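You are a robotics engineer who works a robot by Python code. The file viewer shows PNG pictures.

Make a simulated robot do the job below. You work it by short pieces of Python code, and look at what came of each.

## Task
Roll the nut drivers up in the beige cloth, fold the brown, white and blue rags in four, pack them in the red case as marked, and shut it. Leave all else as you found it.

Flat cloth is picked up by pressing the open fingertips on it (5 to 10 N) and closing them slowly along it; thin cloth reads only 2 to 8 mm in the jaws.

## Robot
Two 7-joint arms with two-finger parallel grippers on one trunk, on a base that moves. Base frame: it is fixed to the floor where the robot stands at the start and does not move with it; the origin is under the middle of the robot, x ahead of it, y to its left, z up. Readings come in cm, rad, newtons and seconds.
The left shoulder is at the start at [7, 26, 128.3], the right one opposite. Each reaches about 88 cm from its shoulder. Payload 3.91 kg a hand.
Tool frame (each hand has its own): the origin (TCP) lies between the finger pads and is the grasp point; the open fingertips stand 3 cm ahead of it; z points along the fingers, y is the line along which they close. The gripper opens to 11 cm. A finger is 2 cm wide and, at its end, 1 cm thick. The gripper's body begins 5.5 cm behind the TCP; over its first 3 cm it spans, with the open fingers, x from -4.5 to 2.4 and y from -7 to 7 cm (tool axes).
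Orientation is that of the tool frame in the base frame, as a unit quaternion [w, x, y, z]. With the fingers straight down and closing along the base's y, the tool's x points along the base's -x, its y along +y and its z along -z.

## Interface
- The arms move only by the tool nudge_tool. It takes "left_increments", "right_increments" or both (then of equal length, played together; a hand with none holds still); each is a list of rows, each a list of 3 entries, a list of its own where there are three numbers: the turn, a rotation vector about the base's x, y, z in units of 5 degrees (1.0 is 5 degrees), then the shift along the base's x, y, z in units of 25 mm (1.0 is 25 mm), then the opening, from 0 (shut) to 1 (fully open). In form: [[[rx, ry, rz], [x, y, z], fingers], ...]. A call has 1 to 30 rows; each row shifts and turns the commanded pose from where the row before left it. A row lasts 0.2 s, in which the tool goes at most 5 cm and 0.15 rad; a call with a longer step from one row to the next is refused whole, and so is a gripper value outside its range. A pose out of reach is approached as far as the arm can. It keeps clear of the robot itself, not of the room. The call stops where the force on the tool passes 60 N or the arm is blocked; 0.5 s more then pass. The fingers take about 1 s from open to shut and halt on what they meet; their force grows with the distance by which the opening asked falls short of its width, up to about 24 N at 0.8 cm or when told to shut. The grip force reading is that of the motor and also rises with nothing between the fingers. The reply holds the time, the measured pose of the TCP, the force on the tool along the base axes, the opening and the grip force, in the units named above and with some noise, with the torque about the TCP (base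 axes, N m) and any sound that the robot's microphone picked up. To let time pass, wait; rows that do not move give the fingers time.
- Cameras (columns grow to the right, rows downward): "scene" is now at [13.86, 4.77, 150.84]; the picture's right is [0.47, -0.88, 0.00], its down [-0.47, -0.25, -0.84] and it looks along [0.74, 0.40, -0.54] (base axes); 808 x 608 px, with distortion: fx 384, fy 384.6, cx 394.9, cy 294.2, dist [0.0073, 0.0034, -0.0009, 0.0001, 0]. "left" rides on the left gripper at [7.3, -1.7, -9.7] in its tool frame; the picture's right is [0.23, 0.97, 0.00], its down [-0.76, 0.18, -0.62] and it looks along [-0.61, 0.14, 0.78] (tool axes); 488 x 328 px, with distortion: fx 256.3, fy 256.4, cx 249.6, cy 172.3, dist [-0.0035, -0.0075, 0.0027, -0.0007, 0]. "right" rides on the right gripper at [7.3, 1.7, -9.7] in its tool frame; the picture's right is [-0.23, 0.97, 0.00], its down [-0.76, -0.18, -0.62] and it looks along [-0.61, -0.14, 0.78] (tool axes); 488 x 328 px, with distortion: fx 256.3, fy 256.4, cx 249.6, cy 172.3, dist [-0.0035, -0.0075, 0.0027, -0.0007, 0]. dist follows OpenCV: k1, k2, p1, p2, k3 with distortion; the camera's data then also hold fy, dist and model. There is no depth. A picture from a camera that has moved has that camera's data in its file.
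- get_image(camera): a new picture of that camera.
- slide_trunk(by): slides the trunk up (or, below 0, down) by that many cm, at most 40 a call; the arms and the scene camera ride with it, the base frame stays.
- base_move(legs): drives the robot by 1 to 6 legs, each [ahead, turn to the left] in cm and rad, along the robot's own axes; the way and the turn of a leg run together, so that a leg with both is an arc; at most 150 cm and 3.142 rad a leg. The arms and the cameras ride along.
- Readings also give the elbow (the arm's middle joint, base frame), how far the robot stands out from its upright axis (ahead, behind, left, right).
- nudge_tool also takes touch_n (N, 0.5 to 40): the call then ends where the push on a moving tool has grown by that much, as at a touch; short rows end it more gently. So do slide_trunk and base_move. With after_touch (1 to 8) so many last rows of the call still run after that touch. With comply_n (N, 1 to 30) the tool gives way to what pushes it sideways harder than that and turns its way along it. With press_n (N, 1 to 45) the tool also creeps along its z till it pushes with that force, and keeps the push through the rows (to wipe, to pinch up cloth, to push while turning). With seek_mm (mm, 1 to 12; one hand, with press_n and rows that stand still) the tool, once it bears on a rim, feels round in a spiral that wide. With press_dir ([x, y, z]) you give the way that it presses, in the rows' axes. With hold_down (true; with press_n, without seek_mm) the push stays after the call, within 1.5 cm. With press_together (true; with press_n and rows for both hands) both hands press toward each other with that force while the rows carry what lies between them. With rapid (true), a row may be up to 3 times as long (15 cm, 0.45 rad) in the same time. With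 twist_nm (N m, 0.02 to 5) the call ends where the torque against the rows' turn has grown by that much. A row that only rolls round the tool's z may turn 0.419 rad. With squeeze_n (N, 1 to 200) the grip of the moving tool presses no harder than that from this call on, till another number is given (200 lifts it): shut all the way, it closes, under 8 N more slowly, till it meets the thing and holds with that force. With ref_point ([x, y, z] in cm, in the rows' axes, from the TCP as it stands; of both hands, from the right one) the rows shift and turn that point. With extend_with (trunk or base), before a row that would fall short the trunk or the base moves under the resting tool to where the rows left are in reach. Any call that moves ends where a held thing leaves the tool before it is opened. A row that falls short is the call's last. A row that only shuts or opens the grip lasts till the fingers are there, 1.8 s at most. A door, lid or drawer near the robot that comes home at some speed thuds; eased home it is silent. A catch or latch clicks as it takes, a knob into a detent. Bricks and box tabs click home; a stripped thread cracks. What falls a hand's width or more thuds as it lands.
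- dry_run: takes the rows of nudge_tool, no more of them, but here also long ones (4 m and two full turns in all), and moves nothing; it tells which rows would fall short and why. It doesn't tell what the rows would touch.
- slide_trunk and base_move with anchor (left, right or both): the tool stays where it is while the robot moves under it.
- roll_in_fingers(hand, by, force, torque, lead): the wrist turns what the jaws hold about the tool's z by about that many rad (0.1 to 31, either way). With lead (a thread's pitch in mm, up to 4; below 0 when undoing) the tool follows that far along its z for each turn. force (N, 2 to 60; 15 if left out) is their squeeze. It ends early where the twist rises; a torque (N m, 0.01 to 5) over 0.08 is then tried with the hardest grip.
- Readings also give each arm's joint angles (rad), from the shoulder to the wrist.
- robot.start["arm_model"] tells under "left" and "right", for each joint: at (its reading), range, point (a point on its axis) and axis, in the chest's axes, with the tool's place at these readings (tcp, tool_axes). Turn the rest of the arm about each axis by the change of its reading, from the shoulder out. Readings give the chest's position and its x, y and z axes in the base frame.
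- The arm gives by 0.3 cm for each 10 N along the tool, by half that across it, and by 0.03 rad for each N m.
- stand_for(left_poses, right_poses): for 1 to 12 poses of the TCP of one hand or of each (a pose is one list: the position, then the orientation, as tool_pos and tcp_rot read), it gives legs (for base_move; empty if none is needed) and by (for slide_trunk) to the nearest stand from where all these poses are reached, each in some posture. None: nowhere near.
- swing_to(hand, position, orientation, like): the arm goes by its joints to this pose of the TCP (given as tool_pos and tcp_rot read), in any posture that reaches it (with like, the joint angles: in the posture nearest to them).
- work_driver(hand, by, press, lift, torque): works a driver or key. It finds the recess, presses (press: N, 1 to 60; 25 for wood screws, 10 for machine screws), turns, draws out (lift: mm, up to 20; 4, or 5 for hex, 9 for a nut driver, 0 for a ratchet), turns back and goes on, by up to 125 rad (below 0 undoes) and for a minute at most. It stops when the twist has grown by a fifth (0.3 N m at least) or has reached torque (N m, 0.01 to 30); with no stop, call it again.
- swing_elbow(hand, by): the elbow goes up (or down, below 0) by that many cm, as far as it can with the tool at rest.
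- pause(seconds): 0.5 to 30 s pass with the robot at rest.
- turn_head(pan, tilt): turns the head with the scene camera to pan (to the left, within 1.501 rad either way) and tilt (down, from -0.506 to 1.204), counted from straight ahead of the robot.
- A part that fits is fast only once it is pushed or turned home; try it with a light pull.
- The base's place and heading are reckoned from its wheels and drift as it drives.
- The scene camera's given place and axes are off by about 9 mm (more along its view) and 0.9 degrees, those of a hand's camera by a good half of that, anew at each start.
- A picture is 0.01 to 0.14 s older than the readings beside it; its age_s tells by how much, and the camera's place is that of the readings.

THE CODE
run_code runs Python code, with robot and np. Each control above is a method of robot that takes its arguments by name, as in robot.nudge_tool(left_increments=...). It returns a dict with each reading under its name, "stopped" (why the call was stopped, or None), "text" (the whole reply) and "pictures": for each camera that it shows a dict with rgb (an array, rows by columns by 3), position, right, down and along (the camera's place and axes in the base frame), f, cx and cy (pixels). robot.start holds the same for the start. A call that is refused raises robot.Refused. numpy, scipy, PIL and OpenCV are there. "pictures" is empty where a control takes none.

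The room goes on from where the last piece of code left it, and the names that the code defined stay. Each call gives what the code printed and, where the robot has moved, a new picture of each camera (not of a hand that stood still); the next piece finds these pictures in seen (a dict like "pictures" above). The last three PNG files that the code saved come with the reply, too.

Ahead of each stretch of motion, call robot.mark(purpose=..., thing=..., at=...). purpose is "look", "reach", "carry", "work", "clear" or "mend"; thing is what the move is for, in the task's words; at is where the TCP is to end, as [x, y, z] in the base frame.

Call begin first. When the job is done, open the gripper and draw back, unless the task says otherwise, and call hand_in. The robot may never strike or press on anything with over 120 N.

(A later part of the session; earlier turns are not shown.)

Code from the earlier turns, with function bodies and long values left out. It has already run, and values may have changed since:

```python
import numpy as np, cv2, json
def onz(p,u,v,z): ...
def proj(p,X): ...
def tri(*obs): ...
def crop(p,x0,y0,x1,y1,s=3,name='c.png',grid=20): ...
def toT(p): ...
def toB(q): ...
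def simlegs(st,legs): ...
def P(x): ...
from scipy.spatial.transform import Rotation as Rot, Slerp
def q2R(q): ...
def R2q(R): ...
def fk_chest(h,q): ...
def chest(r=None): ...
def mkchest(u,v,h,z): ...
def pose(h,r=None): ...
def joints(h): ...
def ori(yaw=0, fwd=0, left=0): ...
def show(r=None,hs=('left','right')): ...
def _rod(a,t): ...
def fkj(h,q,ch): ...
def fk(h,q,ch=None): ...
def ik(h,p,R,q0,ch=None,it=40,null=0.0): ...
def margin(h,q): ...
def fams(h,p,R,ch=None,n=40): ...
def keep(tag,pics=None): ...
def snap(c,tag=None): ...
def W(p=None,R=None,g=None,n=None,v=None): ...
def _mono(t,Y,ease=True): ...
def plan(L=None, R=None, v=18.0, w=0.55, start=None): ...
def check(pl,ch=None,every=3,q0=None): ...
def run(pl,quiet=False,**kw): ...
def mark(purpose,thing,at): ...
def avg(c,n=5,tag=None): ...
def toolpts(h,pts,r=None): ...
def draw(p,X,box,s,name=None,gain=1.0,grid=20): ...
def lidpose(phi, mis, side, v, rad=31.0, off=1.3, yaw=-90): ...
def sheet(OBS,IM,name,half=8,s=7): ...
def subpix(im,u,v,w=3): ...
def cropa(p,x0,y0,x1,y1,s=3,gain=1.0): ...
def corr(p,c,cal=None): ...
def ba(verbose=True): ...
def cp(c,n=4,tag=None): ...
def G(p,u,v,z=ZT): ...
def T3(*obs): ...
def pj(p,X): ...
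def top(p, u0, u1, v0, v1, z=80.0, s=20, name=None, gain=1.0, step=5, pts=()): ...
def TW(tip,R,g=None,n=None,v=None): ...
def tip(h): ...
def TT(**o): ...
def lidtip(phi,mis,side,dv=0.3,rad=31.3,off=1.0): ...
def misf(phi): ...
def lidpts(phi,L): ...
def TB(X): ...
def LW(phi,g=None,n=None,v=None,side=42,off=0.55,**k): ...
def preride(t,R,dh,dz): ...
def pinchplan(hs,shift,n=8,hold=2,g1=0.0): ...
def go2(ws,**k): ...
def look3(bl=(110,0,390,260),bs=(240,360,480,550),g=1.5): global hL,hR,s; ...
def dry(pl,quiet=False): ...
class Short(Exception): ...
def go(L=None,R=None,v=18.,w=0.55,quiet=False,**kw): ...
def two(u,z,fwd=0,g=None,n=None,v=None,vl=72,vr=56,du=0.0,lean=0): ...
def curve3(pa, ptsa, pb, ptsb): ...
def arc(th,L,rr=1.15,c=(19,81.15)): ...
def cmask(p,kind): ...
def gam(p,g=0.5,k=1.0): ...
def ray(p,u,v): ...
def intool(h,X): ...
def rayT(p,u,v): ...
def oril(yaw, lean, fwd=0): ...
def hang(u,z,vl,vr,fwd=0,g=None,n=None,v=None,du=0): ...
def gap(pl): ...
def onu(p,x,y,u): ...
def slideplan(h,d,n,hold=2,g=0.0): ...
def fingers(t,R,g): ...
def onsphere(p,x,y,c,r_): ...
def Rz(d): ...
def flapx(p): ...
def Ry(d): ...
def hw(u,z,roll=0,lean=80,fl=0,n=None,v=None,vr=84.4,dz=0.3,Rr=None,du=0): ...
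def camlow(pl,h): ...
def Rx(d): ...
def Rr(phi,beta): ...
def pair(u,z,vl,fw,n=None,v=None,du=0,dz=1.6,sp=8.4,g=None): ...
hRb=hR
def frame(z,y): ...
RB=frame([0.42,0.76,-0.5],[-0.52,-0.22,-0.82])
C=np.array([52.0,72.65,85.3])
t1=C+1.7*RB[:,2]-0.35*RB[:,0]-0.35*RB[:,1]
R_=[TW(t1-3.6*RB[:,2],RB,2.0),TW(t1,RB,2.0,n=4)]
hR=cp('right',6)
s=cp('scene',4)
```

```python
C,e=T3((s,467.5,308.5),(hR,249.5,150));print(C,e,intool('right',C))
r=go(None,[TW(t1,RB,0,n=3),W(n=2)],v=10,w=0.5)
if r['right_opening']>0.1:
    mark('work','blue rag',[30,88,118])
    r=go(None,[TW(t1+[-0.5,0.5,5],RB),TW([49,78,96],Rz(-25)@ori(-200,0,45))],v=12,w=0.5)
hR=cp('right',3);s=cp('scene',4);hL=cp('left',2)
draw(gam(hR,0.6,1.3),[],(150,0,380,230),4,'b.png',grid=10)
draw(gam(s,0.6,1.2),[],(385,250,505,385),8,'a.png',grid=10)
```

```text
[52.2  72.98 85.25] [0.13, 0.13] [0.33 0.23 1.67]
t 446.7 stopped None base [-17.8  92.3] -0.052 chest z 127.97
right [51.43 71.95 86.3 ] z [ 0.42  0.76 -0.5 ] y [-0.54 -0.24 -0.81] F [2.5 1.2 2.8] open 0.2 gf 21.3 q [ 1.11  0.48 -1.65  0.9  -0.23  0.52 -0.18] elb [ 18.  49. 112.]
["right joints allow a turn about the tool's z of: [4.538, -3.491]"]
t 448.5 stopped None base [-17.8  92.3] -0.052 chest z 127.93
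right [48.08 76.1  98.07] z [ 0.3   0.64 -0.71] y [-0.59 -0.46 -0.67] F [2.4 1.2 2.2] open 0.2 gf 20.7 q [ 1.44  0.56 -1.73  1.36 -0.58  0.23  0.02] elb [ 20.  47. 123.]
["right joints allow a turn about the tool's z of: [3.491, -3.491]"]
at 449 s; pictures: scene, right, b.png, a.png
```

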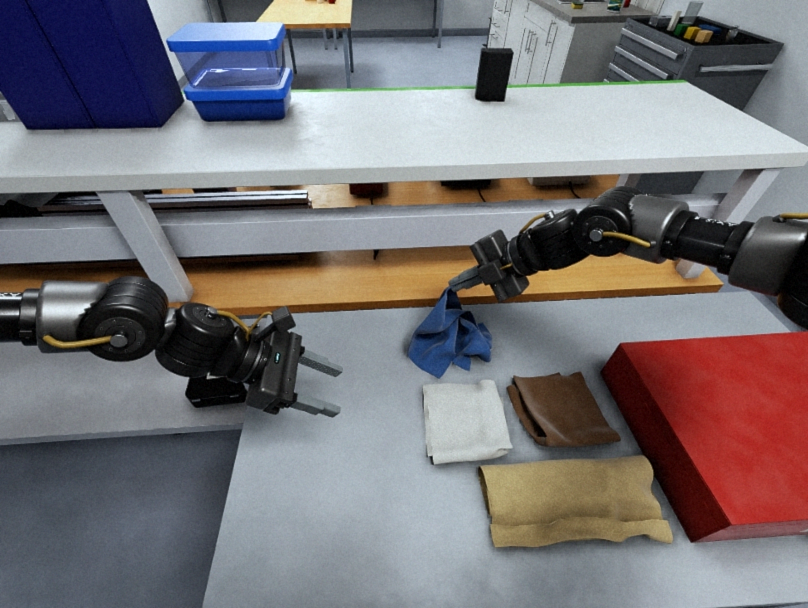

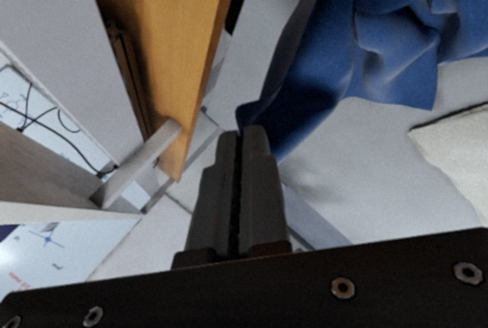

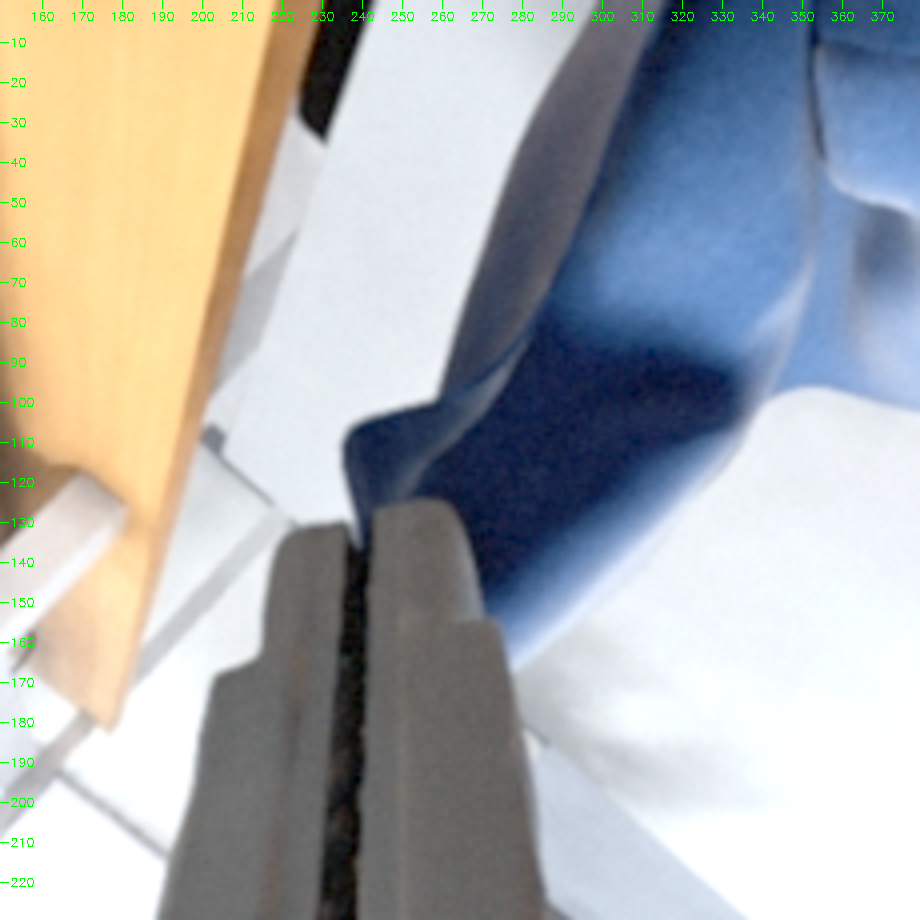

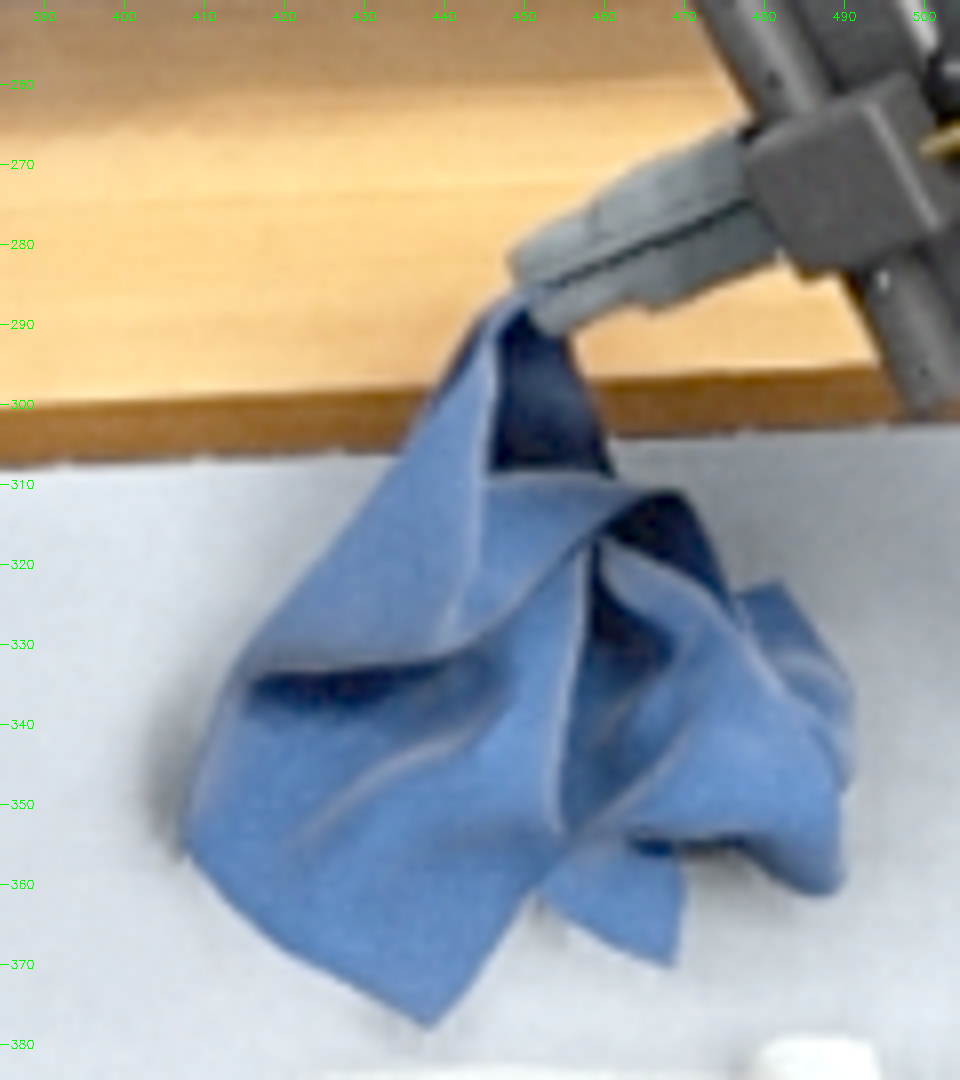

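```python
import inspect
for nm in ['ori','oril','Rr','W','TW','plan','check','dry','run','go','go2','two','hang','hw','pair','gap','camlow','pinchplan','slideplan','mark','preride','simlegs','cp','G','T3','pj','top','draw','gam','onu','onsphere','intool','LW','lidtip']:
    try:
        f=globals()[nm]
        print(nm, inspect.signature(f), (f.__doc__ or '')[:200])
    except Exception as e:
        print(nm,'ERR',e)
show()
```

```text
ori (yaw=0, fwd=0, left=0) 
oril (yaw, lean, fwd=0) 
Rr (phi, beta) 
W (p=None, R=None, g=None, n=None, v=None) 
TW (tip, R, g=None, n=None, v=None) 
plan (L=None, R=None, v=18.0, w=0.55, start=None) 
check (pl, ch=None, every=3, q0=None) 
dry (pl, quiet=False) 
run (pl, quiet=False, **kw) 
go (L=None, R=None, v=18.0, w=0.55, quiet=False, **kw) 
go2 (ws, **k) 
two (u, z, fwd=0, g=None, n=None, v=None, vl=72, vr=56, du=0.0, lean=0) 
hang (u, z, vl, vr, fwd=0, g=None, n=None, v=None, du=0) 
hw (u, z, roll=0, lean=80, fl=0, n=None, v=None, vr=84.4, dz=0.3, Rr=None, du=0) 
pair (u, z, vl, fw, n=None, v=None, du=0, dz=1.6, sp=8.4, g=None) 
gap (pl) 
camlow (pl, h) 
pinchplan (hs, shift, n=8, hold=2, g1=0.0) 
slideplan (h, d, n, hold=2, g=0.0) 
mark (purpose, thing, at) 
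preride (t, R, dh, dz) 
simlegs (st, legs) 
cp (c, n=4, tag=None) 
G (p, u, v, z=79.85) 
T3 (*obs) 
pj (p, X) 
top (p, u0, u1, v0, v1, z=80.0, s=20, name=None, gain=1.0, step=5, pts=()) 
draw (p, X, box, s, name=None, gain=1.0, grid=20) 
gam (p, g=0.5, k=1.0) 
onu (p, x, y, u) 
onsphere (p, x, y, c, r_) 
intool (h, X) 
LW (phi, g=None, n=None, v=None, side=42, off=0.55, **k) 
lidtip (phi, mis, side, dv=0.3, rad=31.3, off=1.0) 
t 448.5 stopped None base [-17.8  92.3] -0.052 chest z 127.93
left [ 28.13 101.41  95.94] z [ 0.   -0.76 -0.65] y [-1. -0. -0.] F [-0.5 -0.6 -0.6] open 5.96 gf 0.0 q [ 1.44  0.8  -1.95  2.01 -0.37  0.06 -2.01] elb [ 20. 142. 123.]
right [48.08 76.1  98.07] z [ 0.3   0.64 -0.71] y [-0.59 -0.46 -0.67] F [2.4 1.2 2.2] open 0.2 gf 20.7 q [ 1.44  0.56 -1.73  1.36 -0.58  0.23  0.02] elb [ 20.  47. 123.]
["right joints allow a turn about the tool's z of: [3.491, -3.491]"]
at 449 s; pictures: none, as the robot has not moved
```

```python
s=cp('scene',4); hL=cp('left',4); hR=cp('right',4)
from PIL import Image
Image.fromarray(s['rgb'].astype(np.uint8)).resize((1616,1216),Image.LANCZOS).save('s.png')
top(s,0,60,45,125,80,14,'t.png',1.0)
Image.fromarray(np.hstack([hL['rgb'],hR['rgb']]).astype(np.uint8)).resize((1952,656),Image.LANCZOS).save('h.png')
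```

```text
at 449 s; pictures: s.png, t.png, h.png
```

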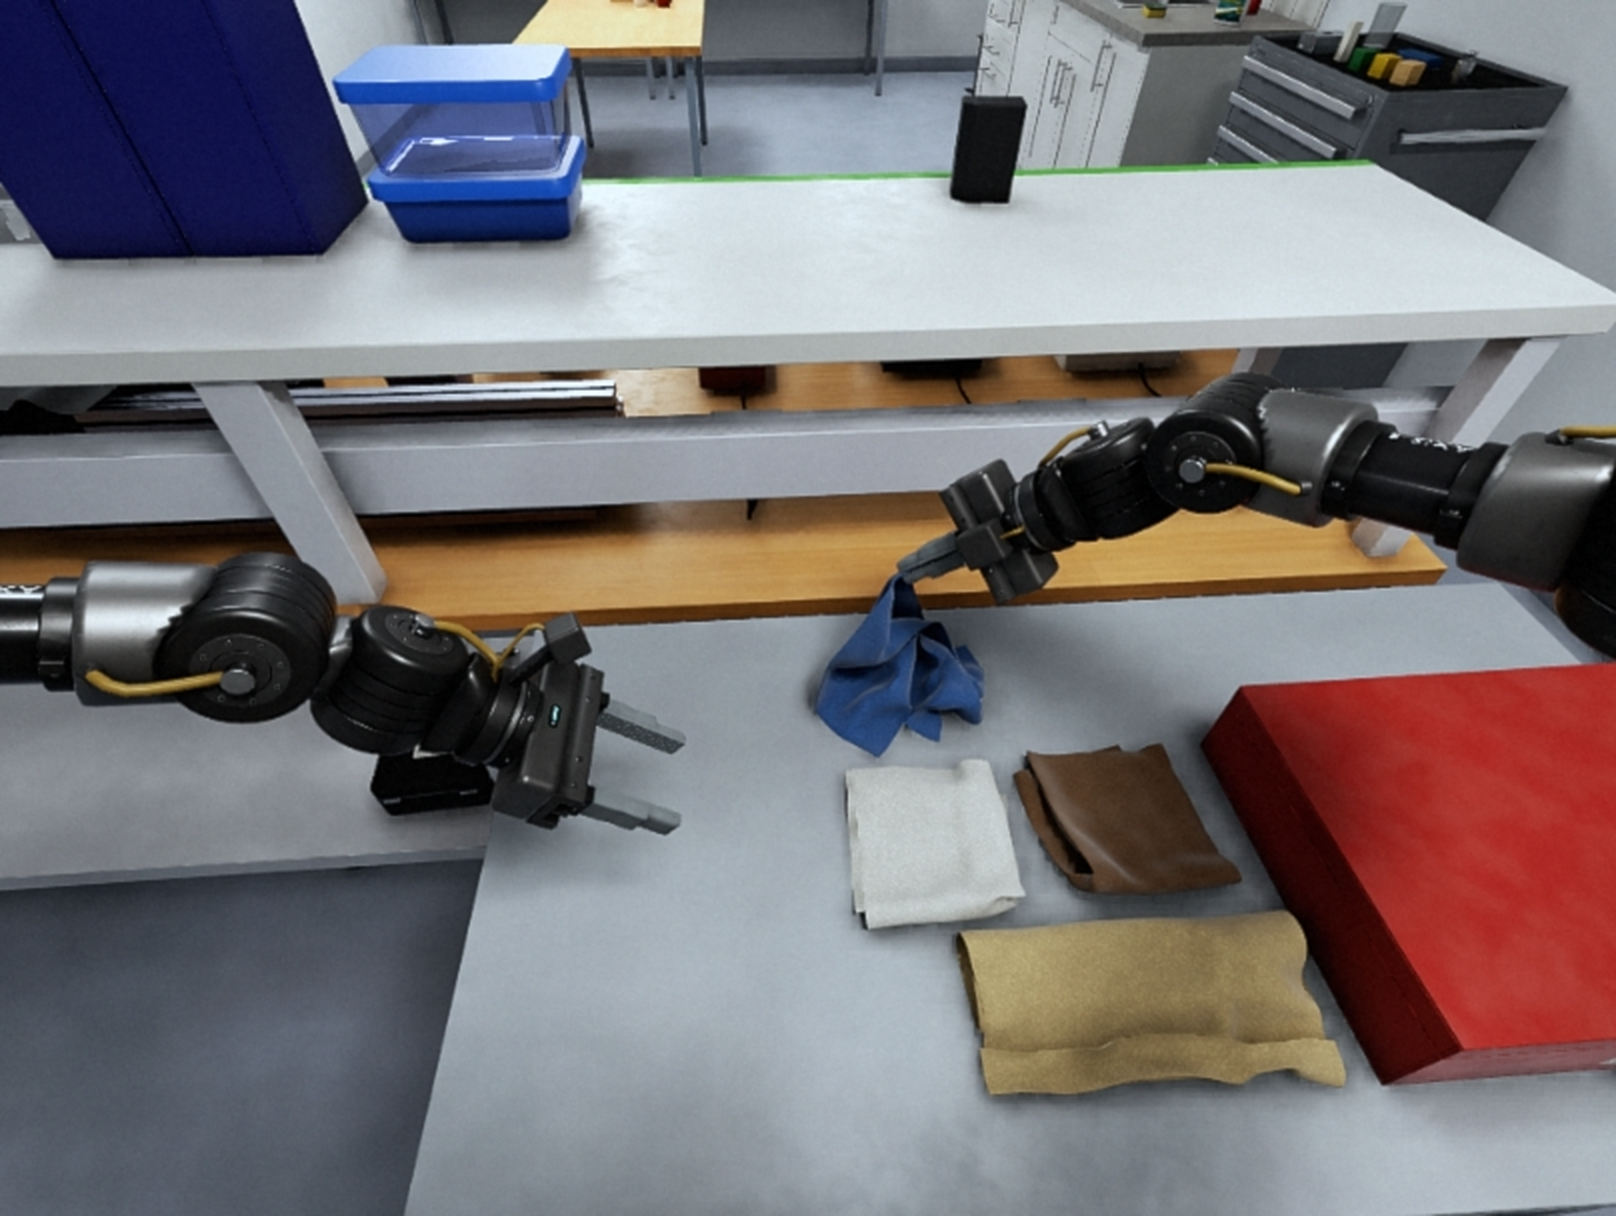

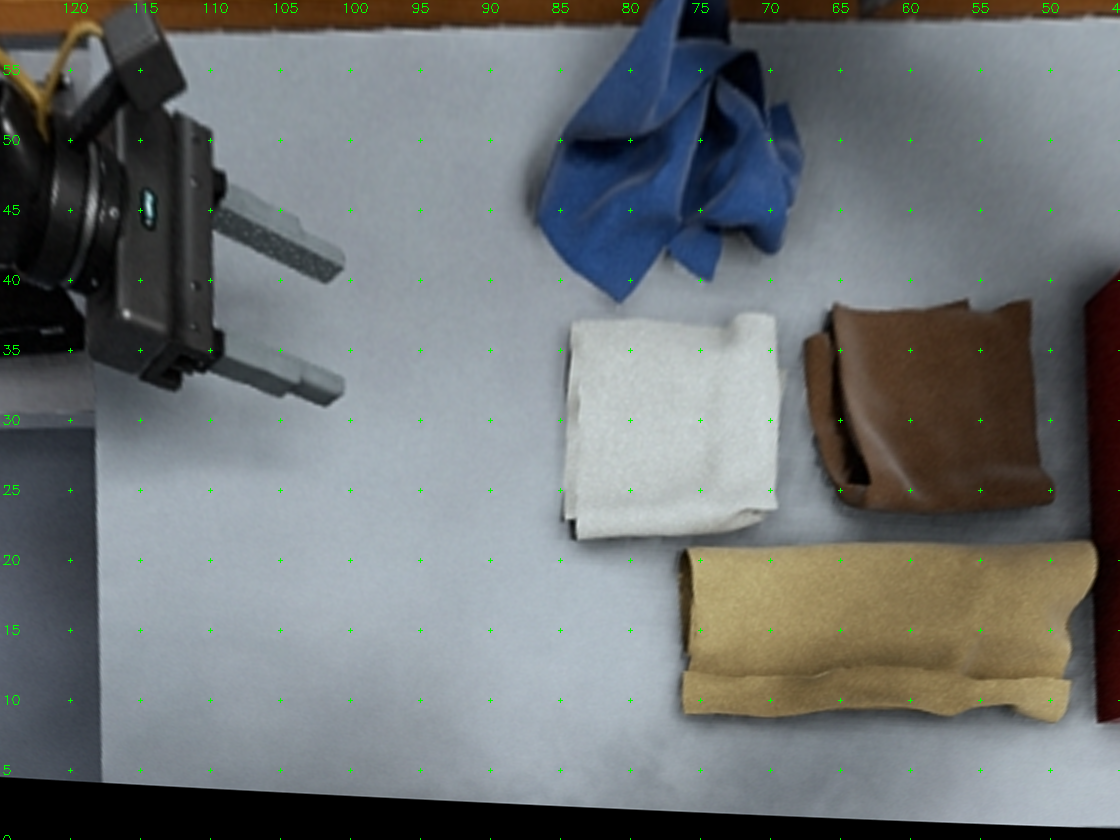

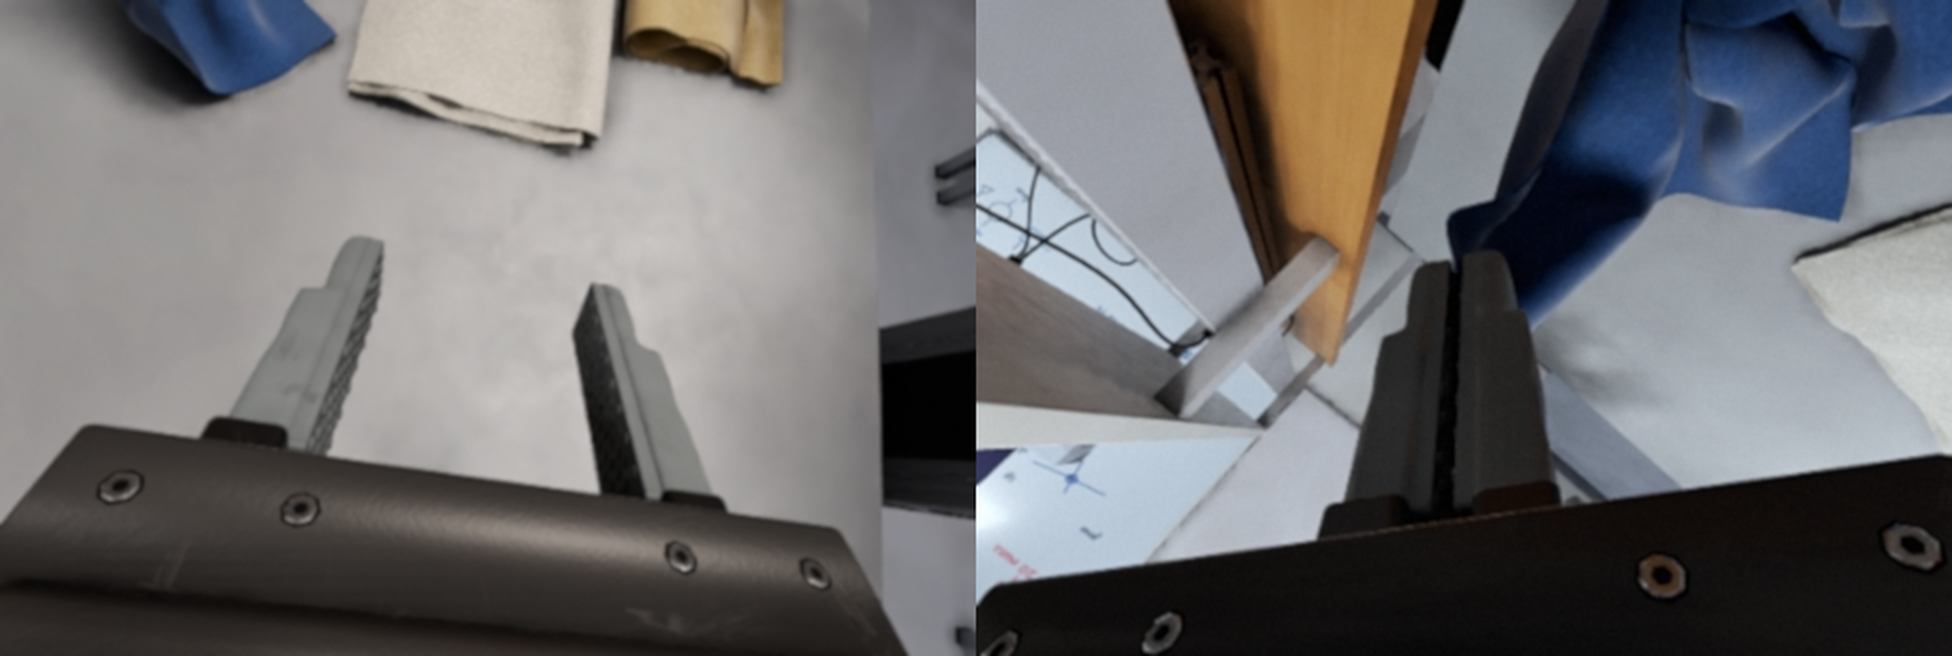

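```python
Rh=ori(-270,0,28)
Rw=[TW([49,82,105],Rz(-38)@ori(-200,0,42),v=14),TW([47,90,114],Rz(15)@ori(-270,0,36),v=14),TW([41,94,118.5],Rz(5)@ori(-270,0,30),v=14),TW([31,94,118.5],Rh,v=12)]
Lw=[None,TW([28,106,95],ori(90,0,-62),g=5),TW([28,110,95],ori(90,0,-75),g=4.5),TW([28,111,94.5],ori(90,0,-85),g=4)]
pl=plan(Lw,Rw);check(pl);dry(pl);camlow(pl,'right');camlow(pl,'left')
print([np.round(Rot.from_matrix(w['R']@pose('right')[1].T).as_rotvec()*57.3) for w in Rw])
```

```text
left rows 20 worst (np.float64(0.0), 20) min margin 0.5 q end [ 0.83  1.07 -1.5   1.67 -0.11  0.88 -2.34] elbow [  8. 142. 114.] [ 20. 149. 122.]
right rows 20 worst (np.float64(0.0), 20) min margin 0.31 q end [ 1.98  0.26 -1.6   1.75 -1.04  0.42  1.65] elbow [ 20.  47. 123.] [ 25.  68. 143.]
DRY(x1): ['every row is in reach']
cam [ 50.4  64.  101.8] end [ 29.3  80.7 125.8] wrist [ 31.   78.5 147.6]
cam [ 29.7 122.9 103.9] end [ 29.7 122.9 103.9] wrist [ 28.  143.9  97.4]
[array([ -3.,   2., -13.]), array([ -4.,  45., -16.]), array([ -5.,  43., -27.]), array([ -5.,  43., -33.])]
at 449 s; pictures: scene
```

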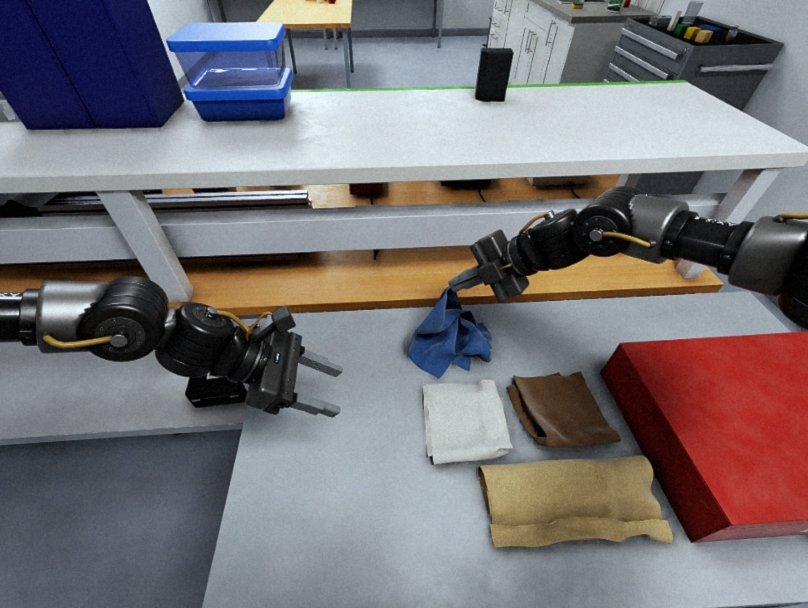

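```python
from scipy.spatial.transform import Slerp
R0h=pose('right')[1]
sl=Slerp([0,1],Rot.from_matrix([R0h,Rh]))
Rw=[TW([49,82,105],sl(0.2).as_matrix(),v=14),TW([47.5,90,114],sl(0.55).as_matrix(),v=14),TW([41,94.5,118.5],sl(0.85).as_matrix(),v=12),TW([31,95,118.5],Rh,v=9)]
Lw=[TW([28,102,94],ori(90,0,-55),g=5.5),TW([28,106,94.5],ori(90,0,-64),g=5),TW([28,110,95],ori(90,0,-75),g=4.5),TW([28,112,94.5],ori(90,0,-85),g=4)]
mark('carry','blue rag',Rw[-1]['p'])
go(Lw,Rw)
s=cp('scene',4); hL=cp('left',4); hR=cp('right',4)
draw(s,[],(300,130,520,460),4,'s.png',1.3)
Image.fromarray(np.hstack([hL['rgb'],hR['rgb']]).astype(np.uint8)).resize((1952,656),Image.LANCZOS).save('h.png')
```

```text
t 453.5 stopped None base [-17.8  92.3] -0.052 chest z 127.95
left [ 27.97 115.01  94.77] z [-0.01 -1.   -0.09] y [-1.    0.01  0.  ] F [-1.2 -0.5 -1.2] open 4.16 gf 0.1 q [ 1.02  1.07 -1.84  1.65  0.16  0.92 -2.21] elb [ 10. 149. 116.]
right [ 30.97  93.54 121.19] z [-0.01  0.47 -0.88] y [-1. -0.  0.] F [1.8 1.3 0.8] open 0.2 gf 20.8 q [ 1.87  0.22 -1.42  1.7  -1.24  0.35  1.6 ] elb [ 23.  59. 140.]
["left joints allow a turn about the tool's z of: [1.047, -5.76]", "right joints allow a turn about the tool's z of: [1.396, -4.887]"]
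at 454 s; pictures: scene, right, left, s.png, h.png
```

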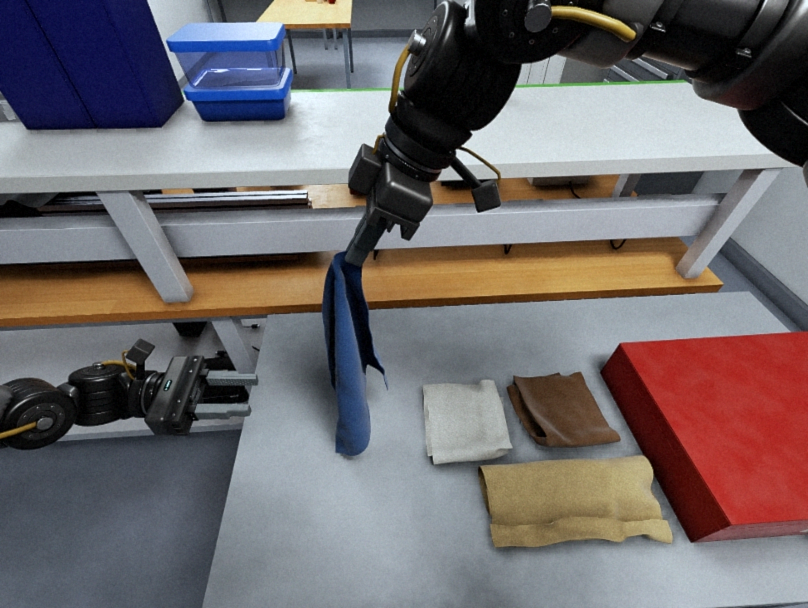

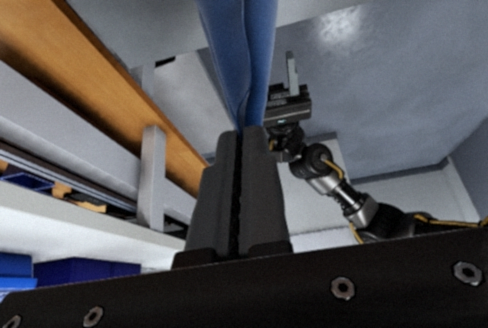

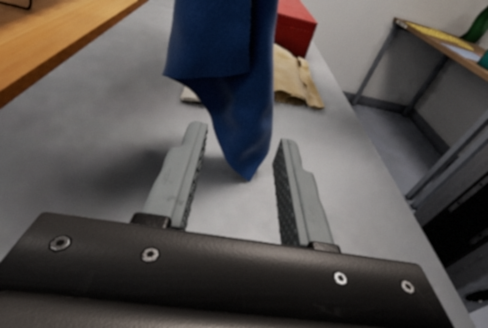

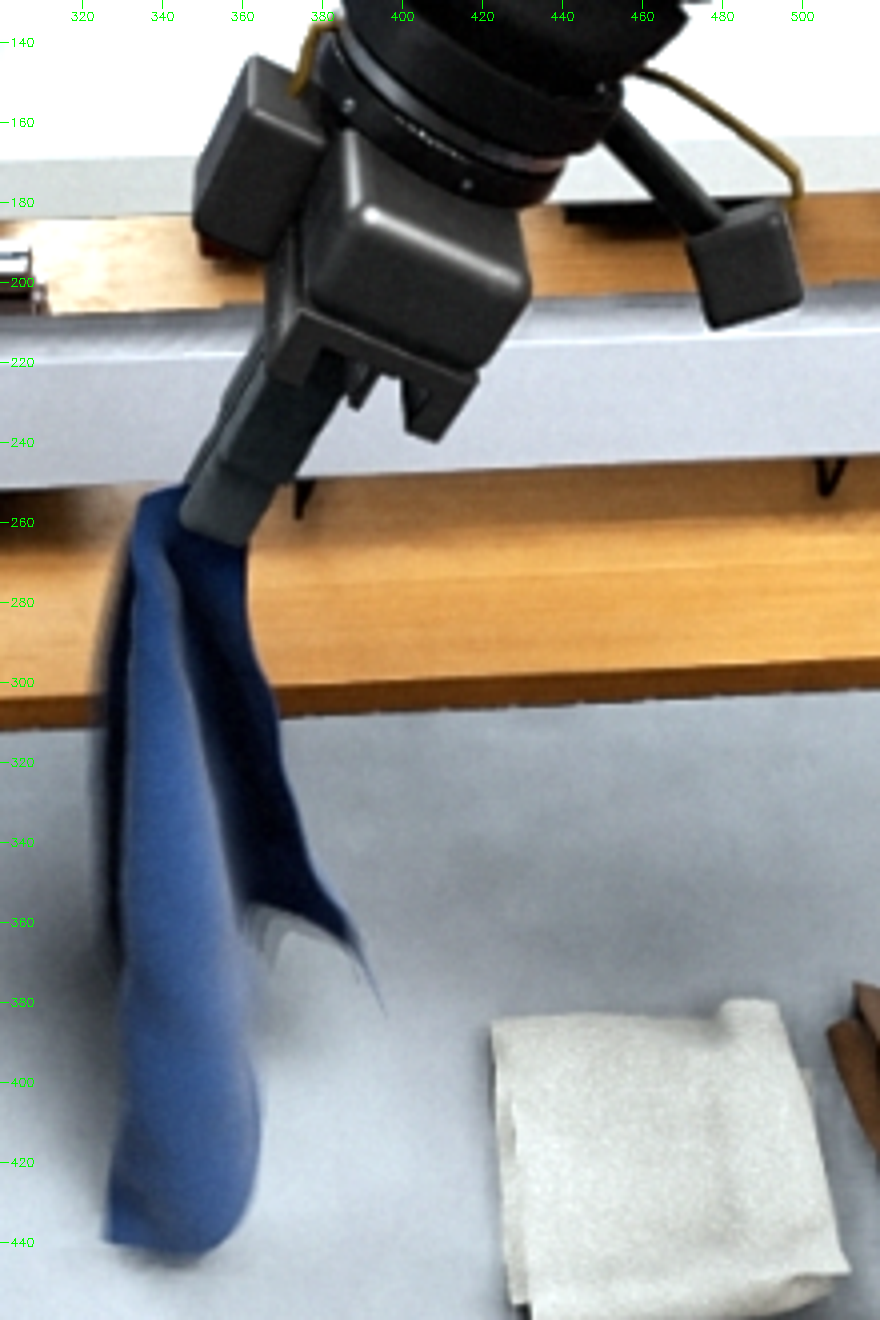

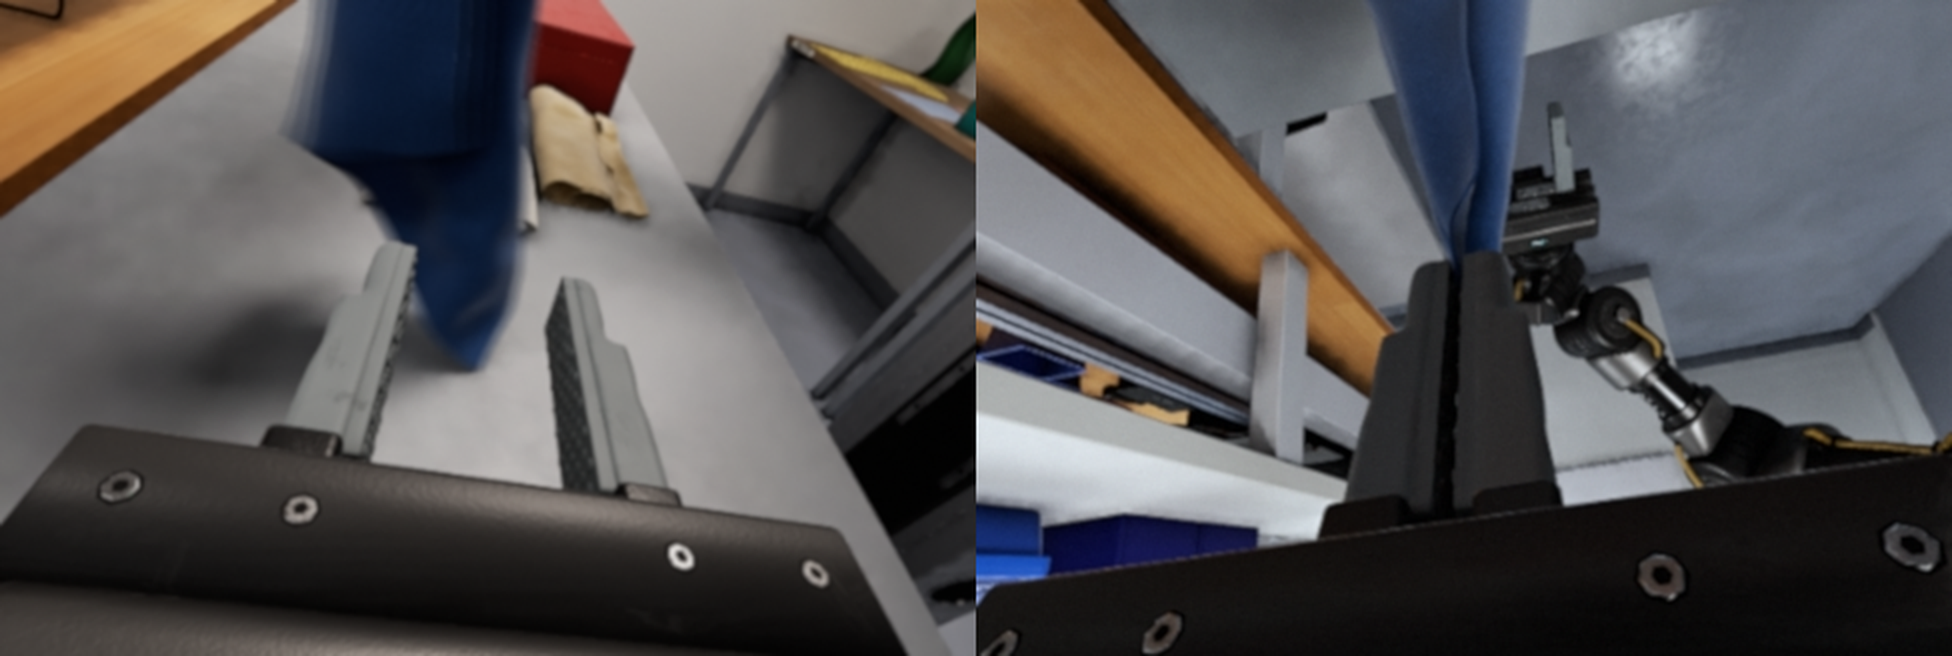

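```python
import time
time.sleep(3)
s=cp('scene',4); hL=cp('left',4); hR=cp('right',4)
draw(s,[],(300,230,420,470),6,'s.png',1.8)
draw(hL,[],(130,0,340,210),6,'l.png',2.2)
draw(hR,[],(160,0,330,170),6,'r.png',1.8)
```

```text
at 458 s; pictures: s.png, l.png, r.png
```

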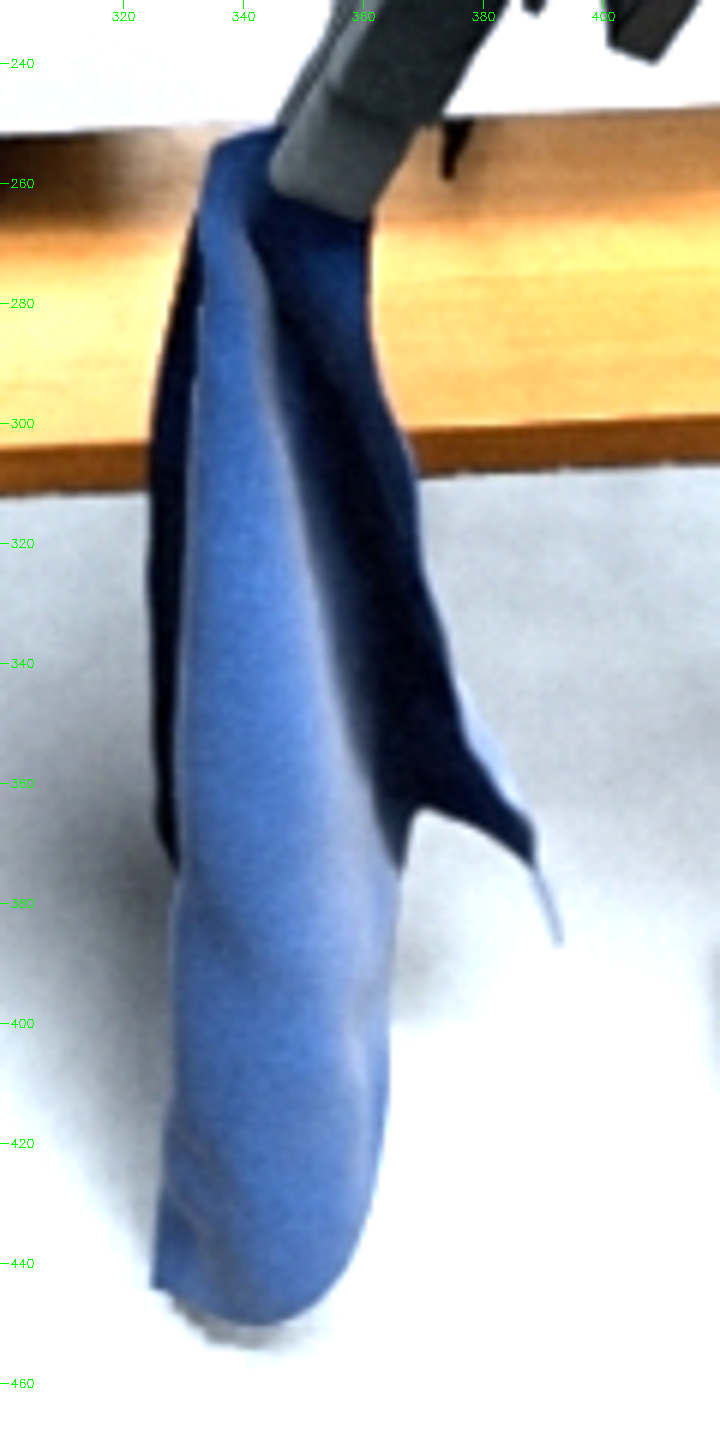

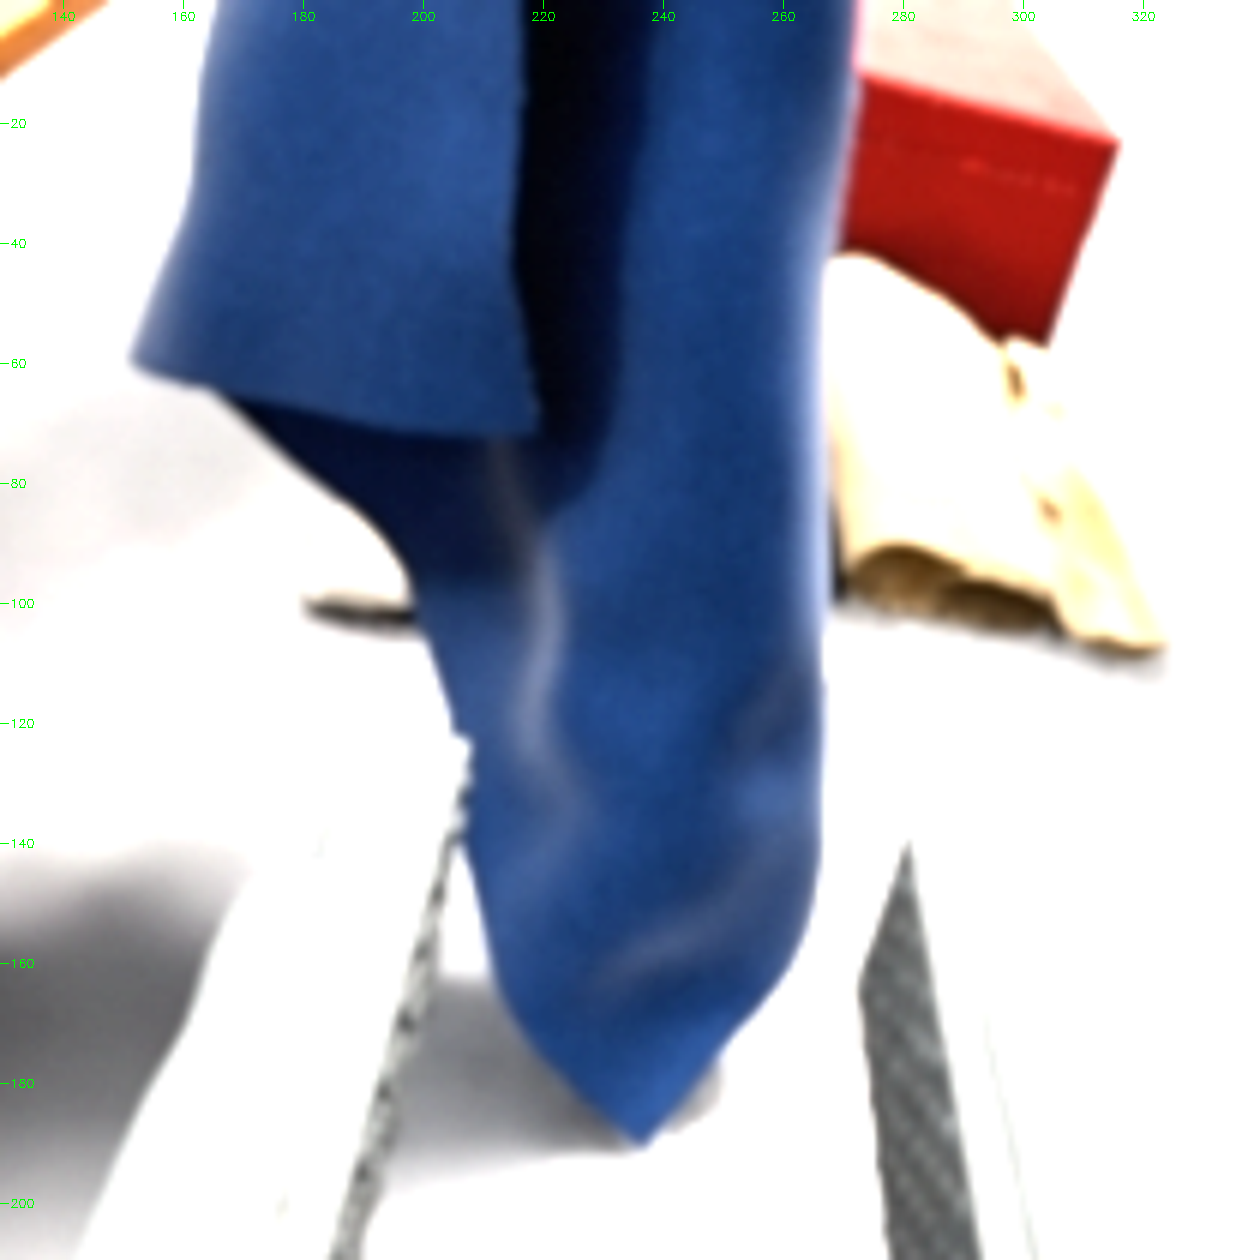

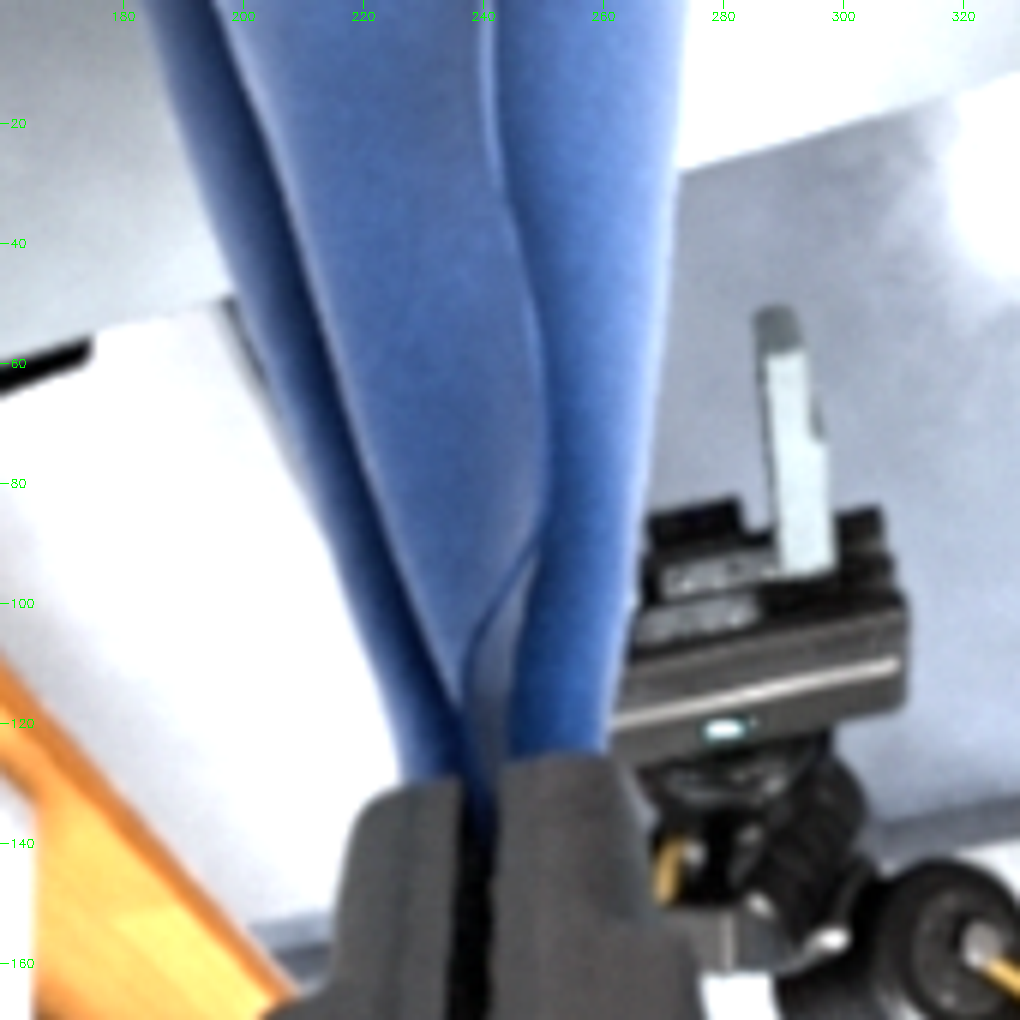

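```python
tr=tip('right'); print(tr)
o,d=rayT(hL,219,72)
for t_ in np.arange(18,32,1.5):
    X=o+t_*d; print(X.round(1), np.linalg.norm(X-tr).round(1), np.round(pj(s,X),0))
o,d=rayT(hL,152,60)
print()
for t_ in np.arange(20,32,1.5):
    X=o+t_*d; print(X.round(1), np.linalg.norm(X-tr).round(1), np.round(pj(s,X),0))
print(T3((hL,236,190),(s,325,443)))
```

```text
[ 30.95717212  94.94191133 118.53602296]
[ 30.  111.1  98. ] 26.1 [[257. 370.]]
[ 29.8 114.6  99.5] 27.4 [[229. 366.]]
[ 29.7 118.2 101. ] 29.2 [[201. 362.]]
[ 29.5 121.8 102.5] 31.3 [[171. 358.]]
[ 29.4 125.4 104. ] 33.8 [[139. 353.]]
[ 29.2 129.  105.5] 36.5 [[106. 349.]]
[ 29.1 132.5 107. ] 39.4 [[ 71. 344.]]
[ 28.9 136.1 108.5] 42.4 [[ 33. 339.]]
[ 28.8 139.7 110. ] 45.6 [[ -6. 333.]]
[ 28.6 143.3 111.5] 48.9 [[-49. 328.]]

[ 31.9 116.1 100. ] 28.1 [[222. 353.]]
[ 30.9 119.6 101.5] 29.9 [[193. 353.]]
[ 29.9 123.  103. ] 32.1 [[161. 354.]]
[ 28.8 126.5 104.5] 34.6 [[127. 355.]]
[ 27.8 130.  106. ] 37.4 [[ 90. 356.]]
[ 26.8 133.5 107.5] 40.3 [[ 50. 357.]]
[ 25.7 136.9 109. ] 43.4 [[  7. 358.]]
[ 24.7 140.4 110.5] 46.6 [[-41. 359.]]
(array([ 26.06, 102.67,  80.27]), [0.11, 0.11])
at 458 s; pictures: none, as the robot has not moved
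```

```python
for px in [(219,72),(152,60),(215,40),(217,2),(166,2),(232,60),(267,60)]:
    print(px)
    o,d=rayT(hL,*px)
    for z in np.arange(90,100.1,1.0):
        X=o+(z-80)*d
        if 96<X[1]<105: print('  ',X.round(1), np.linalg.norm(X-tr).round(1), np.round(pj(s,X),0))
print('B4',onsphere(s,393,387,tr,27.8))
```

```text
(219, 72)
   [30.6 96.8 92. ] 26.6 [[354. 384.]]
   [30.5 99.2 93. ] 25.9 [[339. 381.]]
   [ 30.4 101.5  94. ] 25.4 [[323. 379.]]
   [ 30.3 103.9  95. ] 25.2 [[307. 377.]]
(152, 60)
   [37.4 97.6 92. ] 27.4 [[351. 350.]]
   [36.7 99.9 93. ] 26.6 [[337. 350.]]
   [ 36.  102.2  94. ] 26.1 [[322. 351.]]
   [ 35.4 104.5  95. ] 25.8 [[307. 351.]]
(215, 40)
   [31.5 96.4 95. ] 23.6 [[355. 369.]]
   [31.2 99.7 96. ] 23.0 [[334. 367.]]
   [ 31.  102.9  97. ] 23.0 [[312. 366.]]
(217, 2)
   [ 31.4 100.1  99. ] 20.2 [[329. 355.]]
(166, 2)
   [35.5 99.7 98. ] 21.6 [[334. 338.]]
   [ 34.4 104.2  99. ] 21.9 [[305. 340.]]
(232, 60)
   [29.5 97.9 94. ] 24.8 [[346. 383.]]
   [ 29.5 100.7  95. ] 24.3 [[327. 381.]]
   [ 29.5 103.5  96. ] 24.1 [[309. 378.]]
(267, 60)
   [26.1 98.5 95. ] 24.3 [[340. 399.]]
   [ 26.5 101.5  96. ] 23.9 [[320. 395.]]
   [ 26.9 104.6  97. ] 23.9 [[298. 390.]]
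B4 [array([30.1, 90.4, 91.1]), array([  6.3,  91.3, 130.8])]
at 458 s; pictures: none, as the robot has not moved
```

```python
Rh2=Rz(-25)@ori(-270,0,-10)
RL2=Rz(35)@ori(90,0,-85)
print(RL2[:,2],Rh2[:,2])
Rw=[TW([32,95,119],Rh2,n=12)]
Lw=[TW([26,108,93.8],RL2,g=3.6,n=12)]
pl=plan(Lw,Rw);check(pl);dry(pl);camlow(pl,'right');camlow(pl,'left')
RL3=Rz(60)@ori(90,0,-85)
pl=plan([TW([26,108,93.8],RL2,g=3.6,n=12),TW([32,99,93.8],RL3,g=3.6,n=12)]);check(pl);dry(pl)
```

```text
[ 0.5713938  -0.81603492 -0.08715574] [-0.07338689 -0.1573787  -0.98480775]
left rows 12 worst (np.float64(0.0), 12) min margin 0.43 q end [ 0.48  1.1  -1.53  2.09  0.5   0.13 -2.42] elbow [  2. 149. 110.] [  9. 150. 116.]
right rows 12 worst (np.float64(0.56), 12) min margin 0.04 q end [ 2.26 -0.36 -2.05  1.12 -1.43  0.92  1.69] elbow [ 16.  59. 141.] [ 23.  80. 150.]
DRY(x1): ["right hand would fall short: row 12 (row 12: the arm would meet the robot's body; short by 0.1 cm and 0.07 rad; the last pose is in reach with the trunk moved by 5.0 cm; with extend_with the robot looks for a place from which the rows are in reach)"]
cam [ 29.3  81.7 125.9] end [ 27.9  90.3 132.9] wrist [ 34.4 100.2 151.5]
cam [ 20.6 118.7 103.2] end [ 20.6 118.7 103.2] wrist [  7.1 134.9  96.7]
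left rows 24 worst (np.float64(0.0), 24) min margin 0.18 q end [ 0.33  0.63 -1.38  2.08  0.84 -0.39 -2.82] elbow [  1. 137.  97.] [  9. 151. 116.]
DRY(x1): ['every row is in reach']
at 458 s; pictures: scene
```

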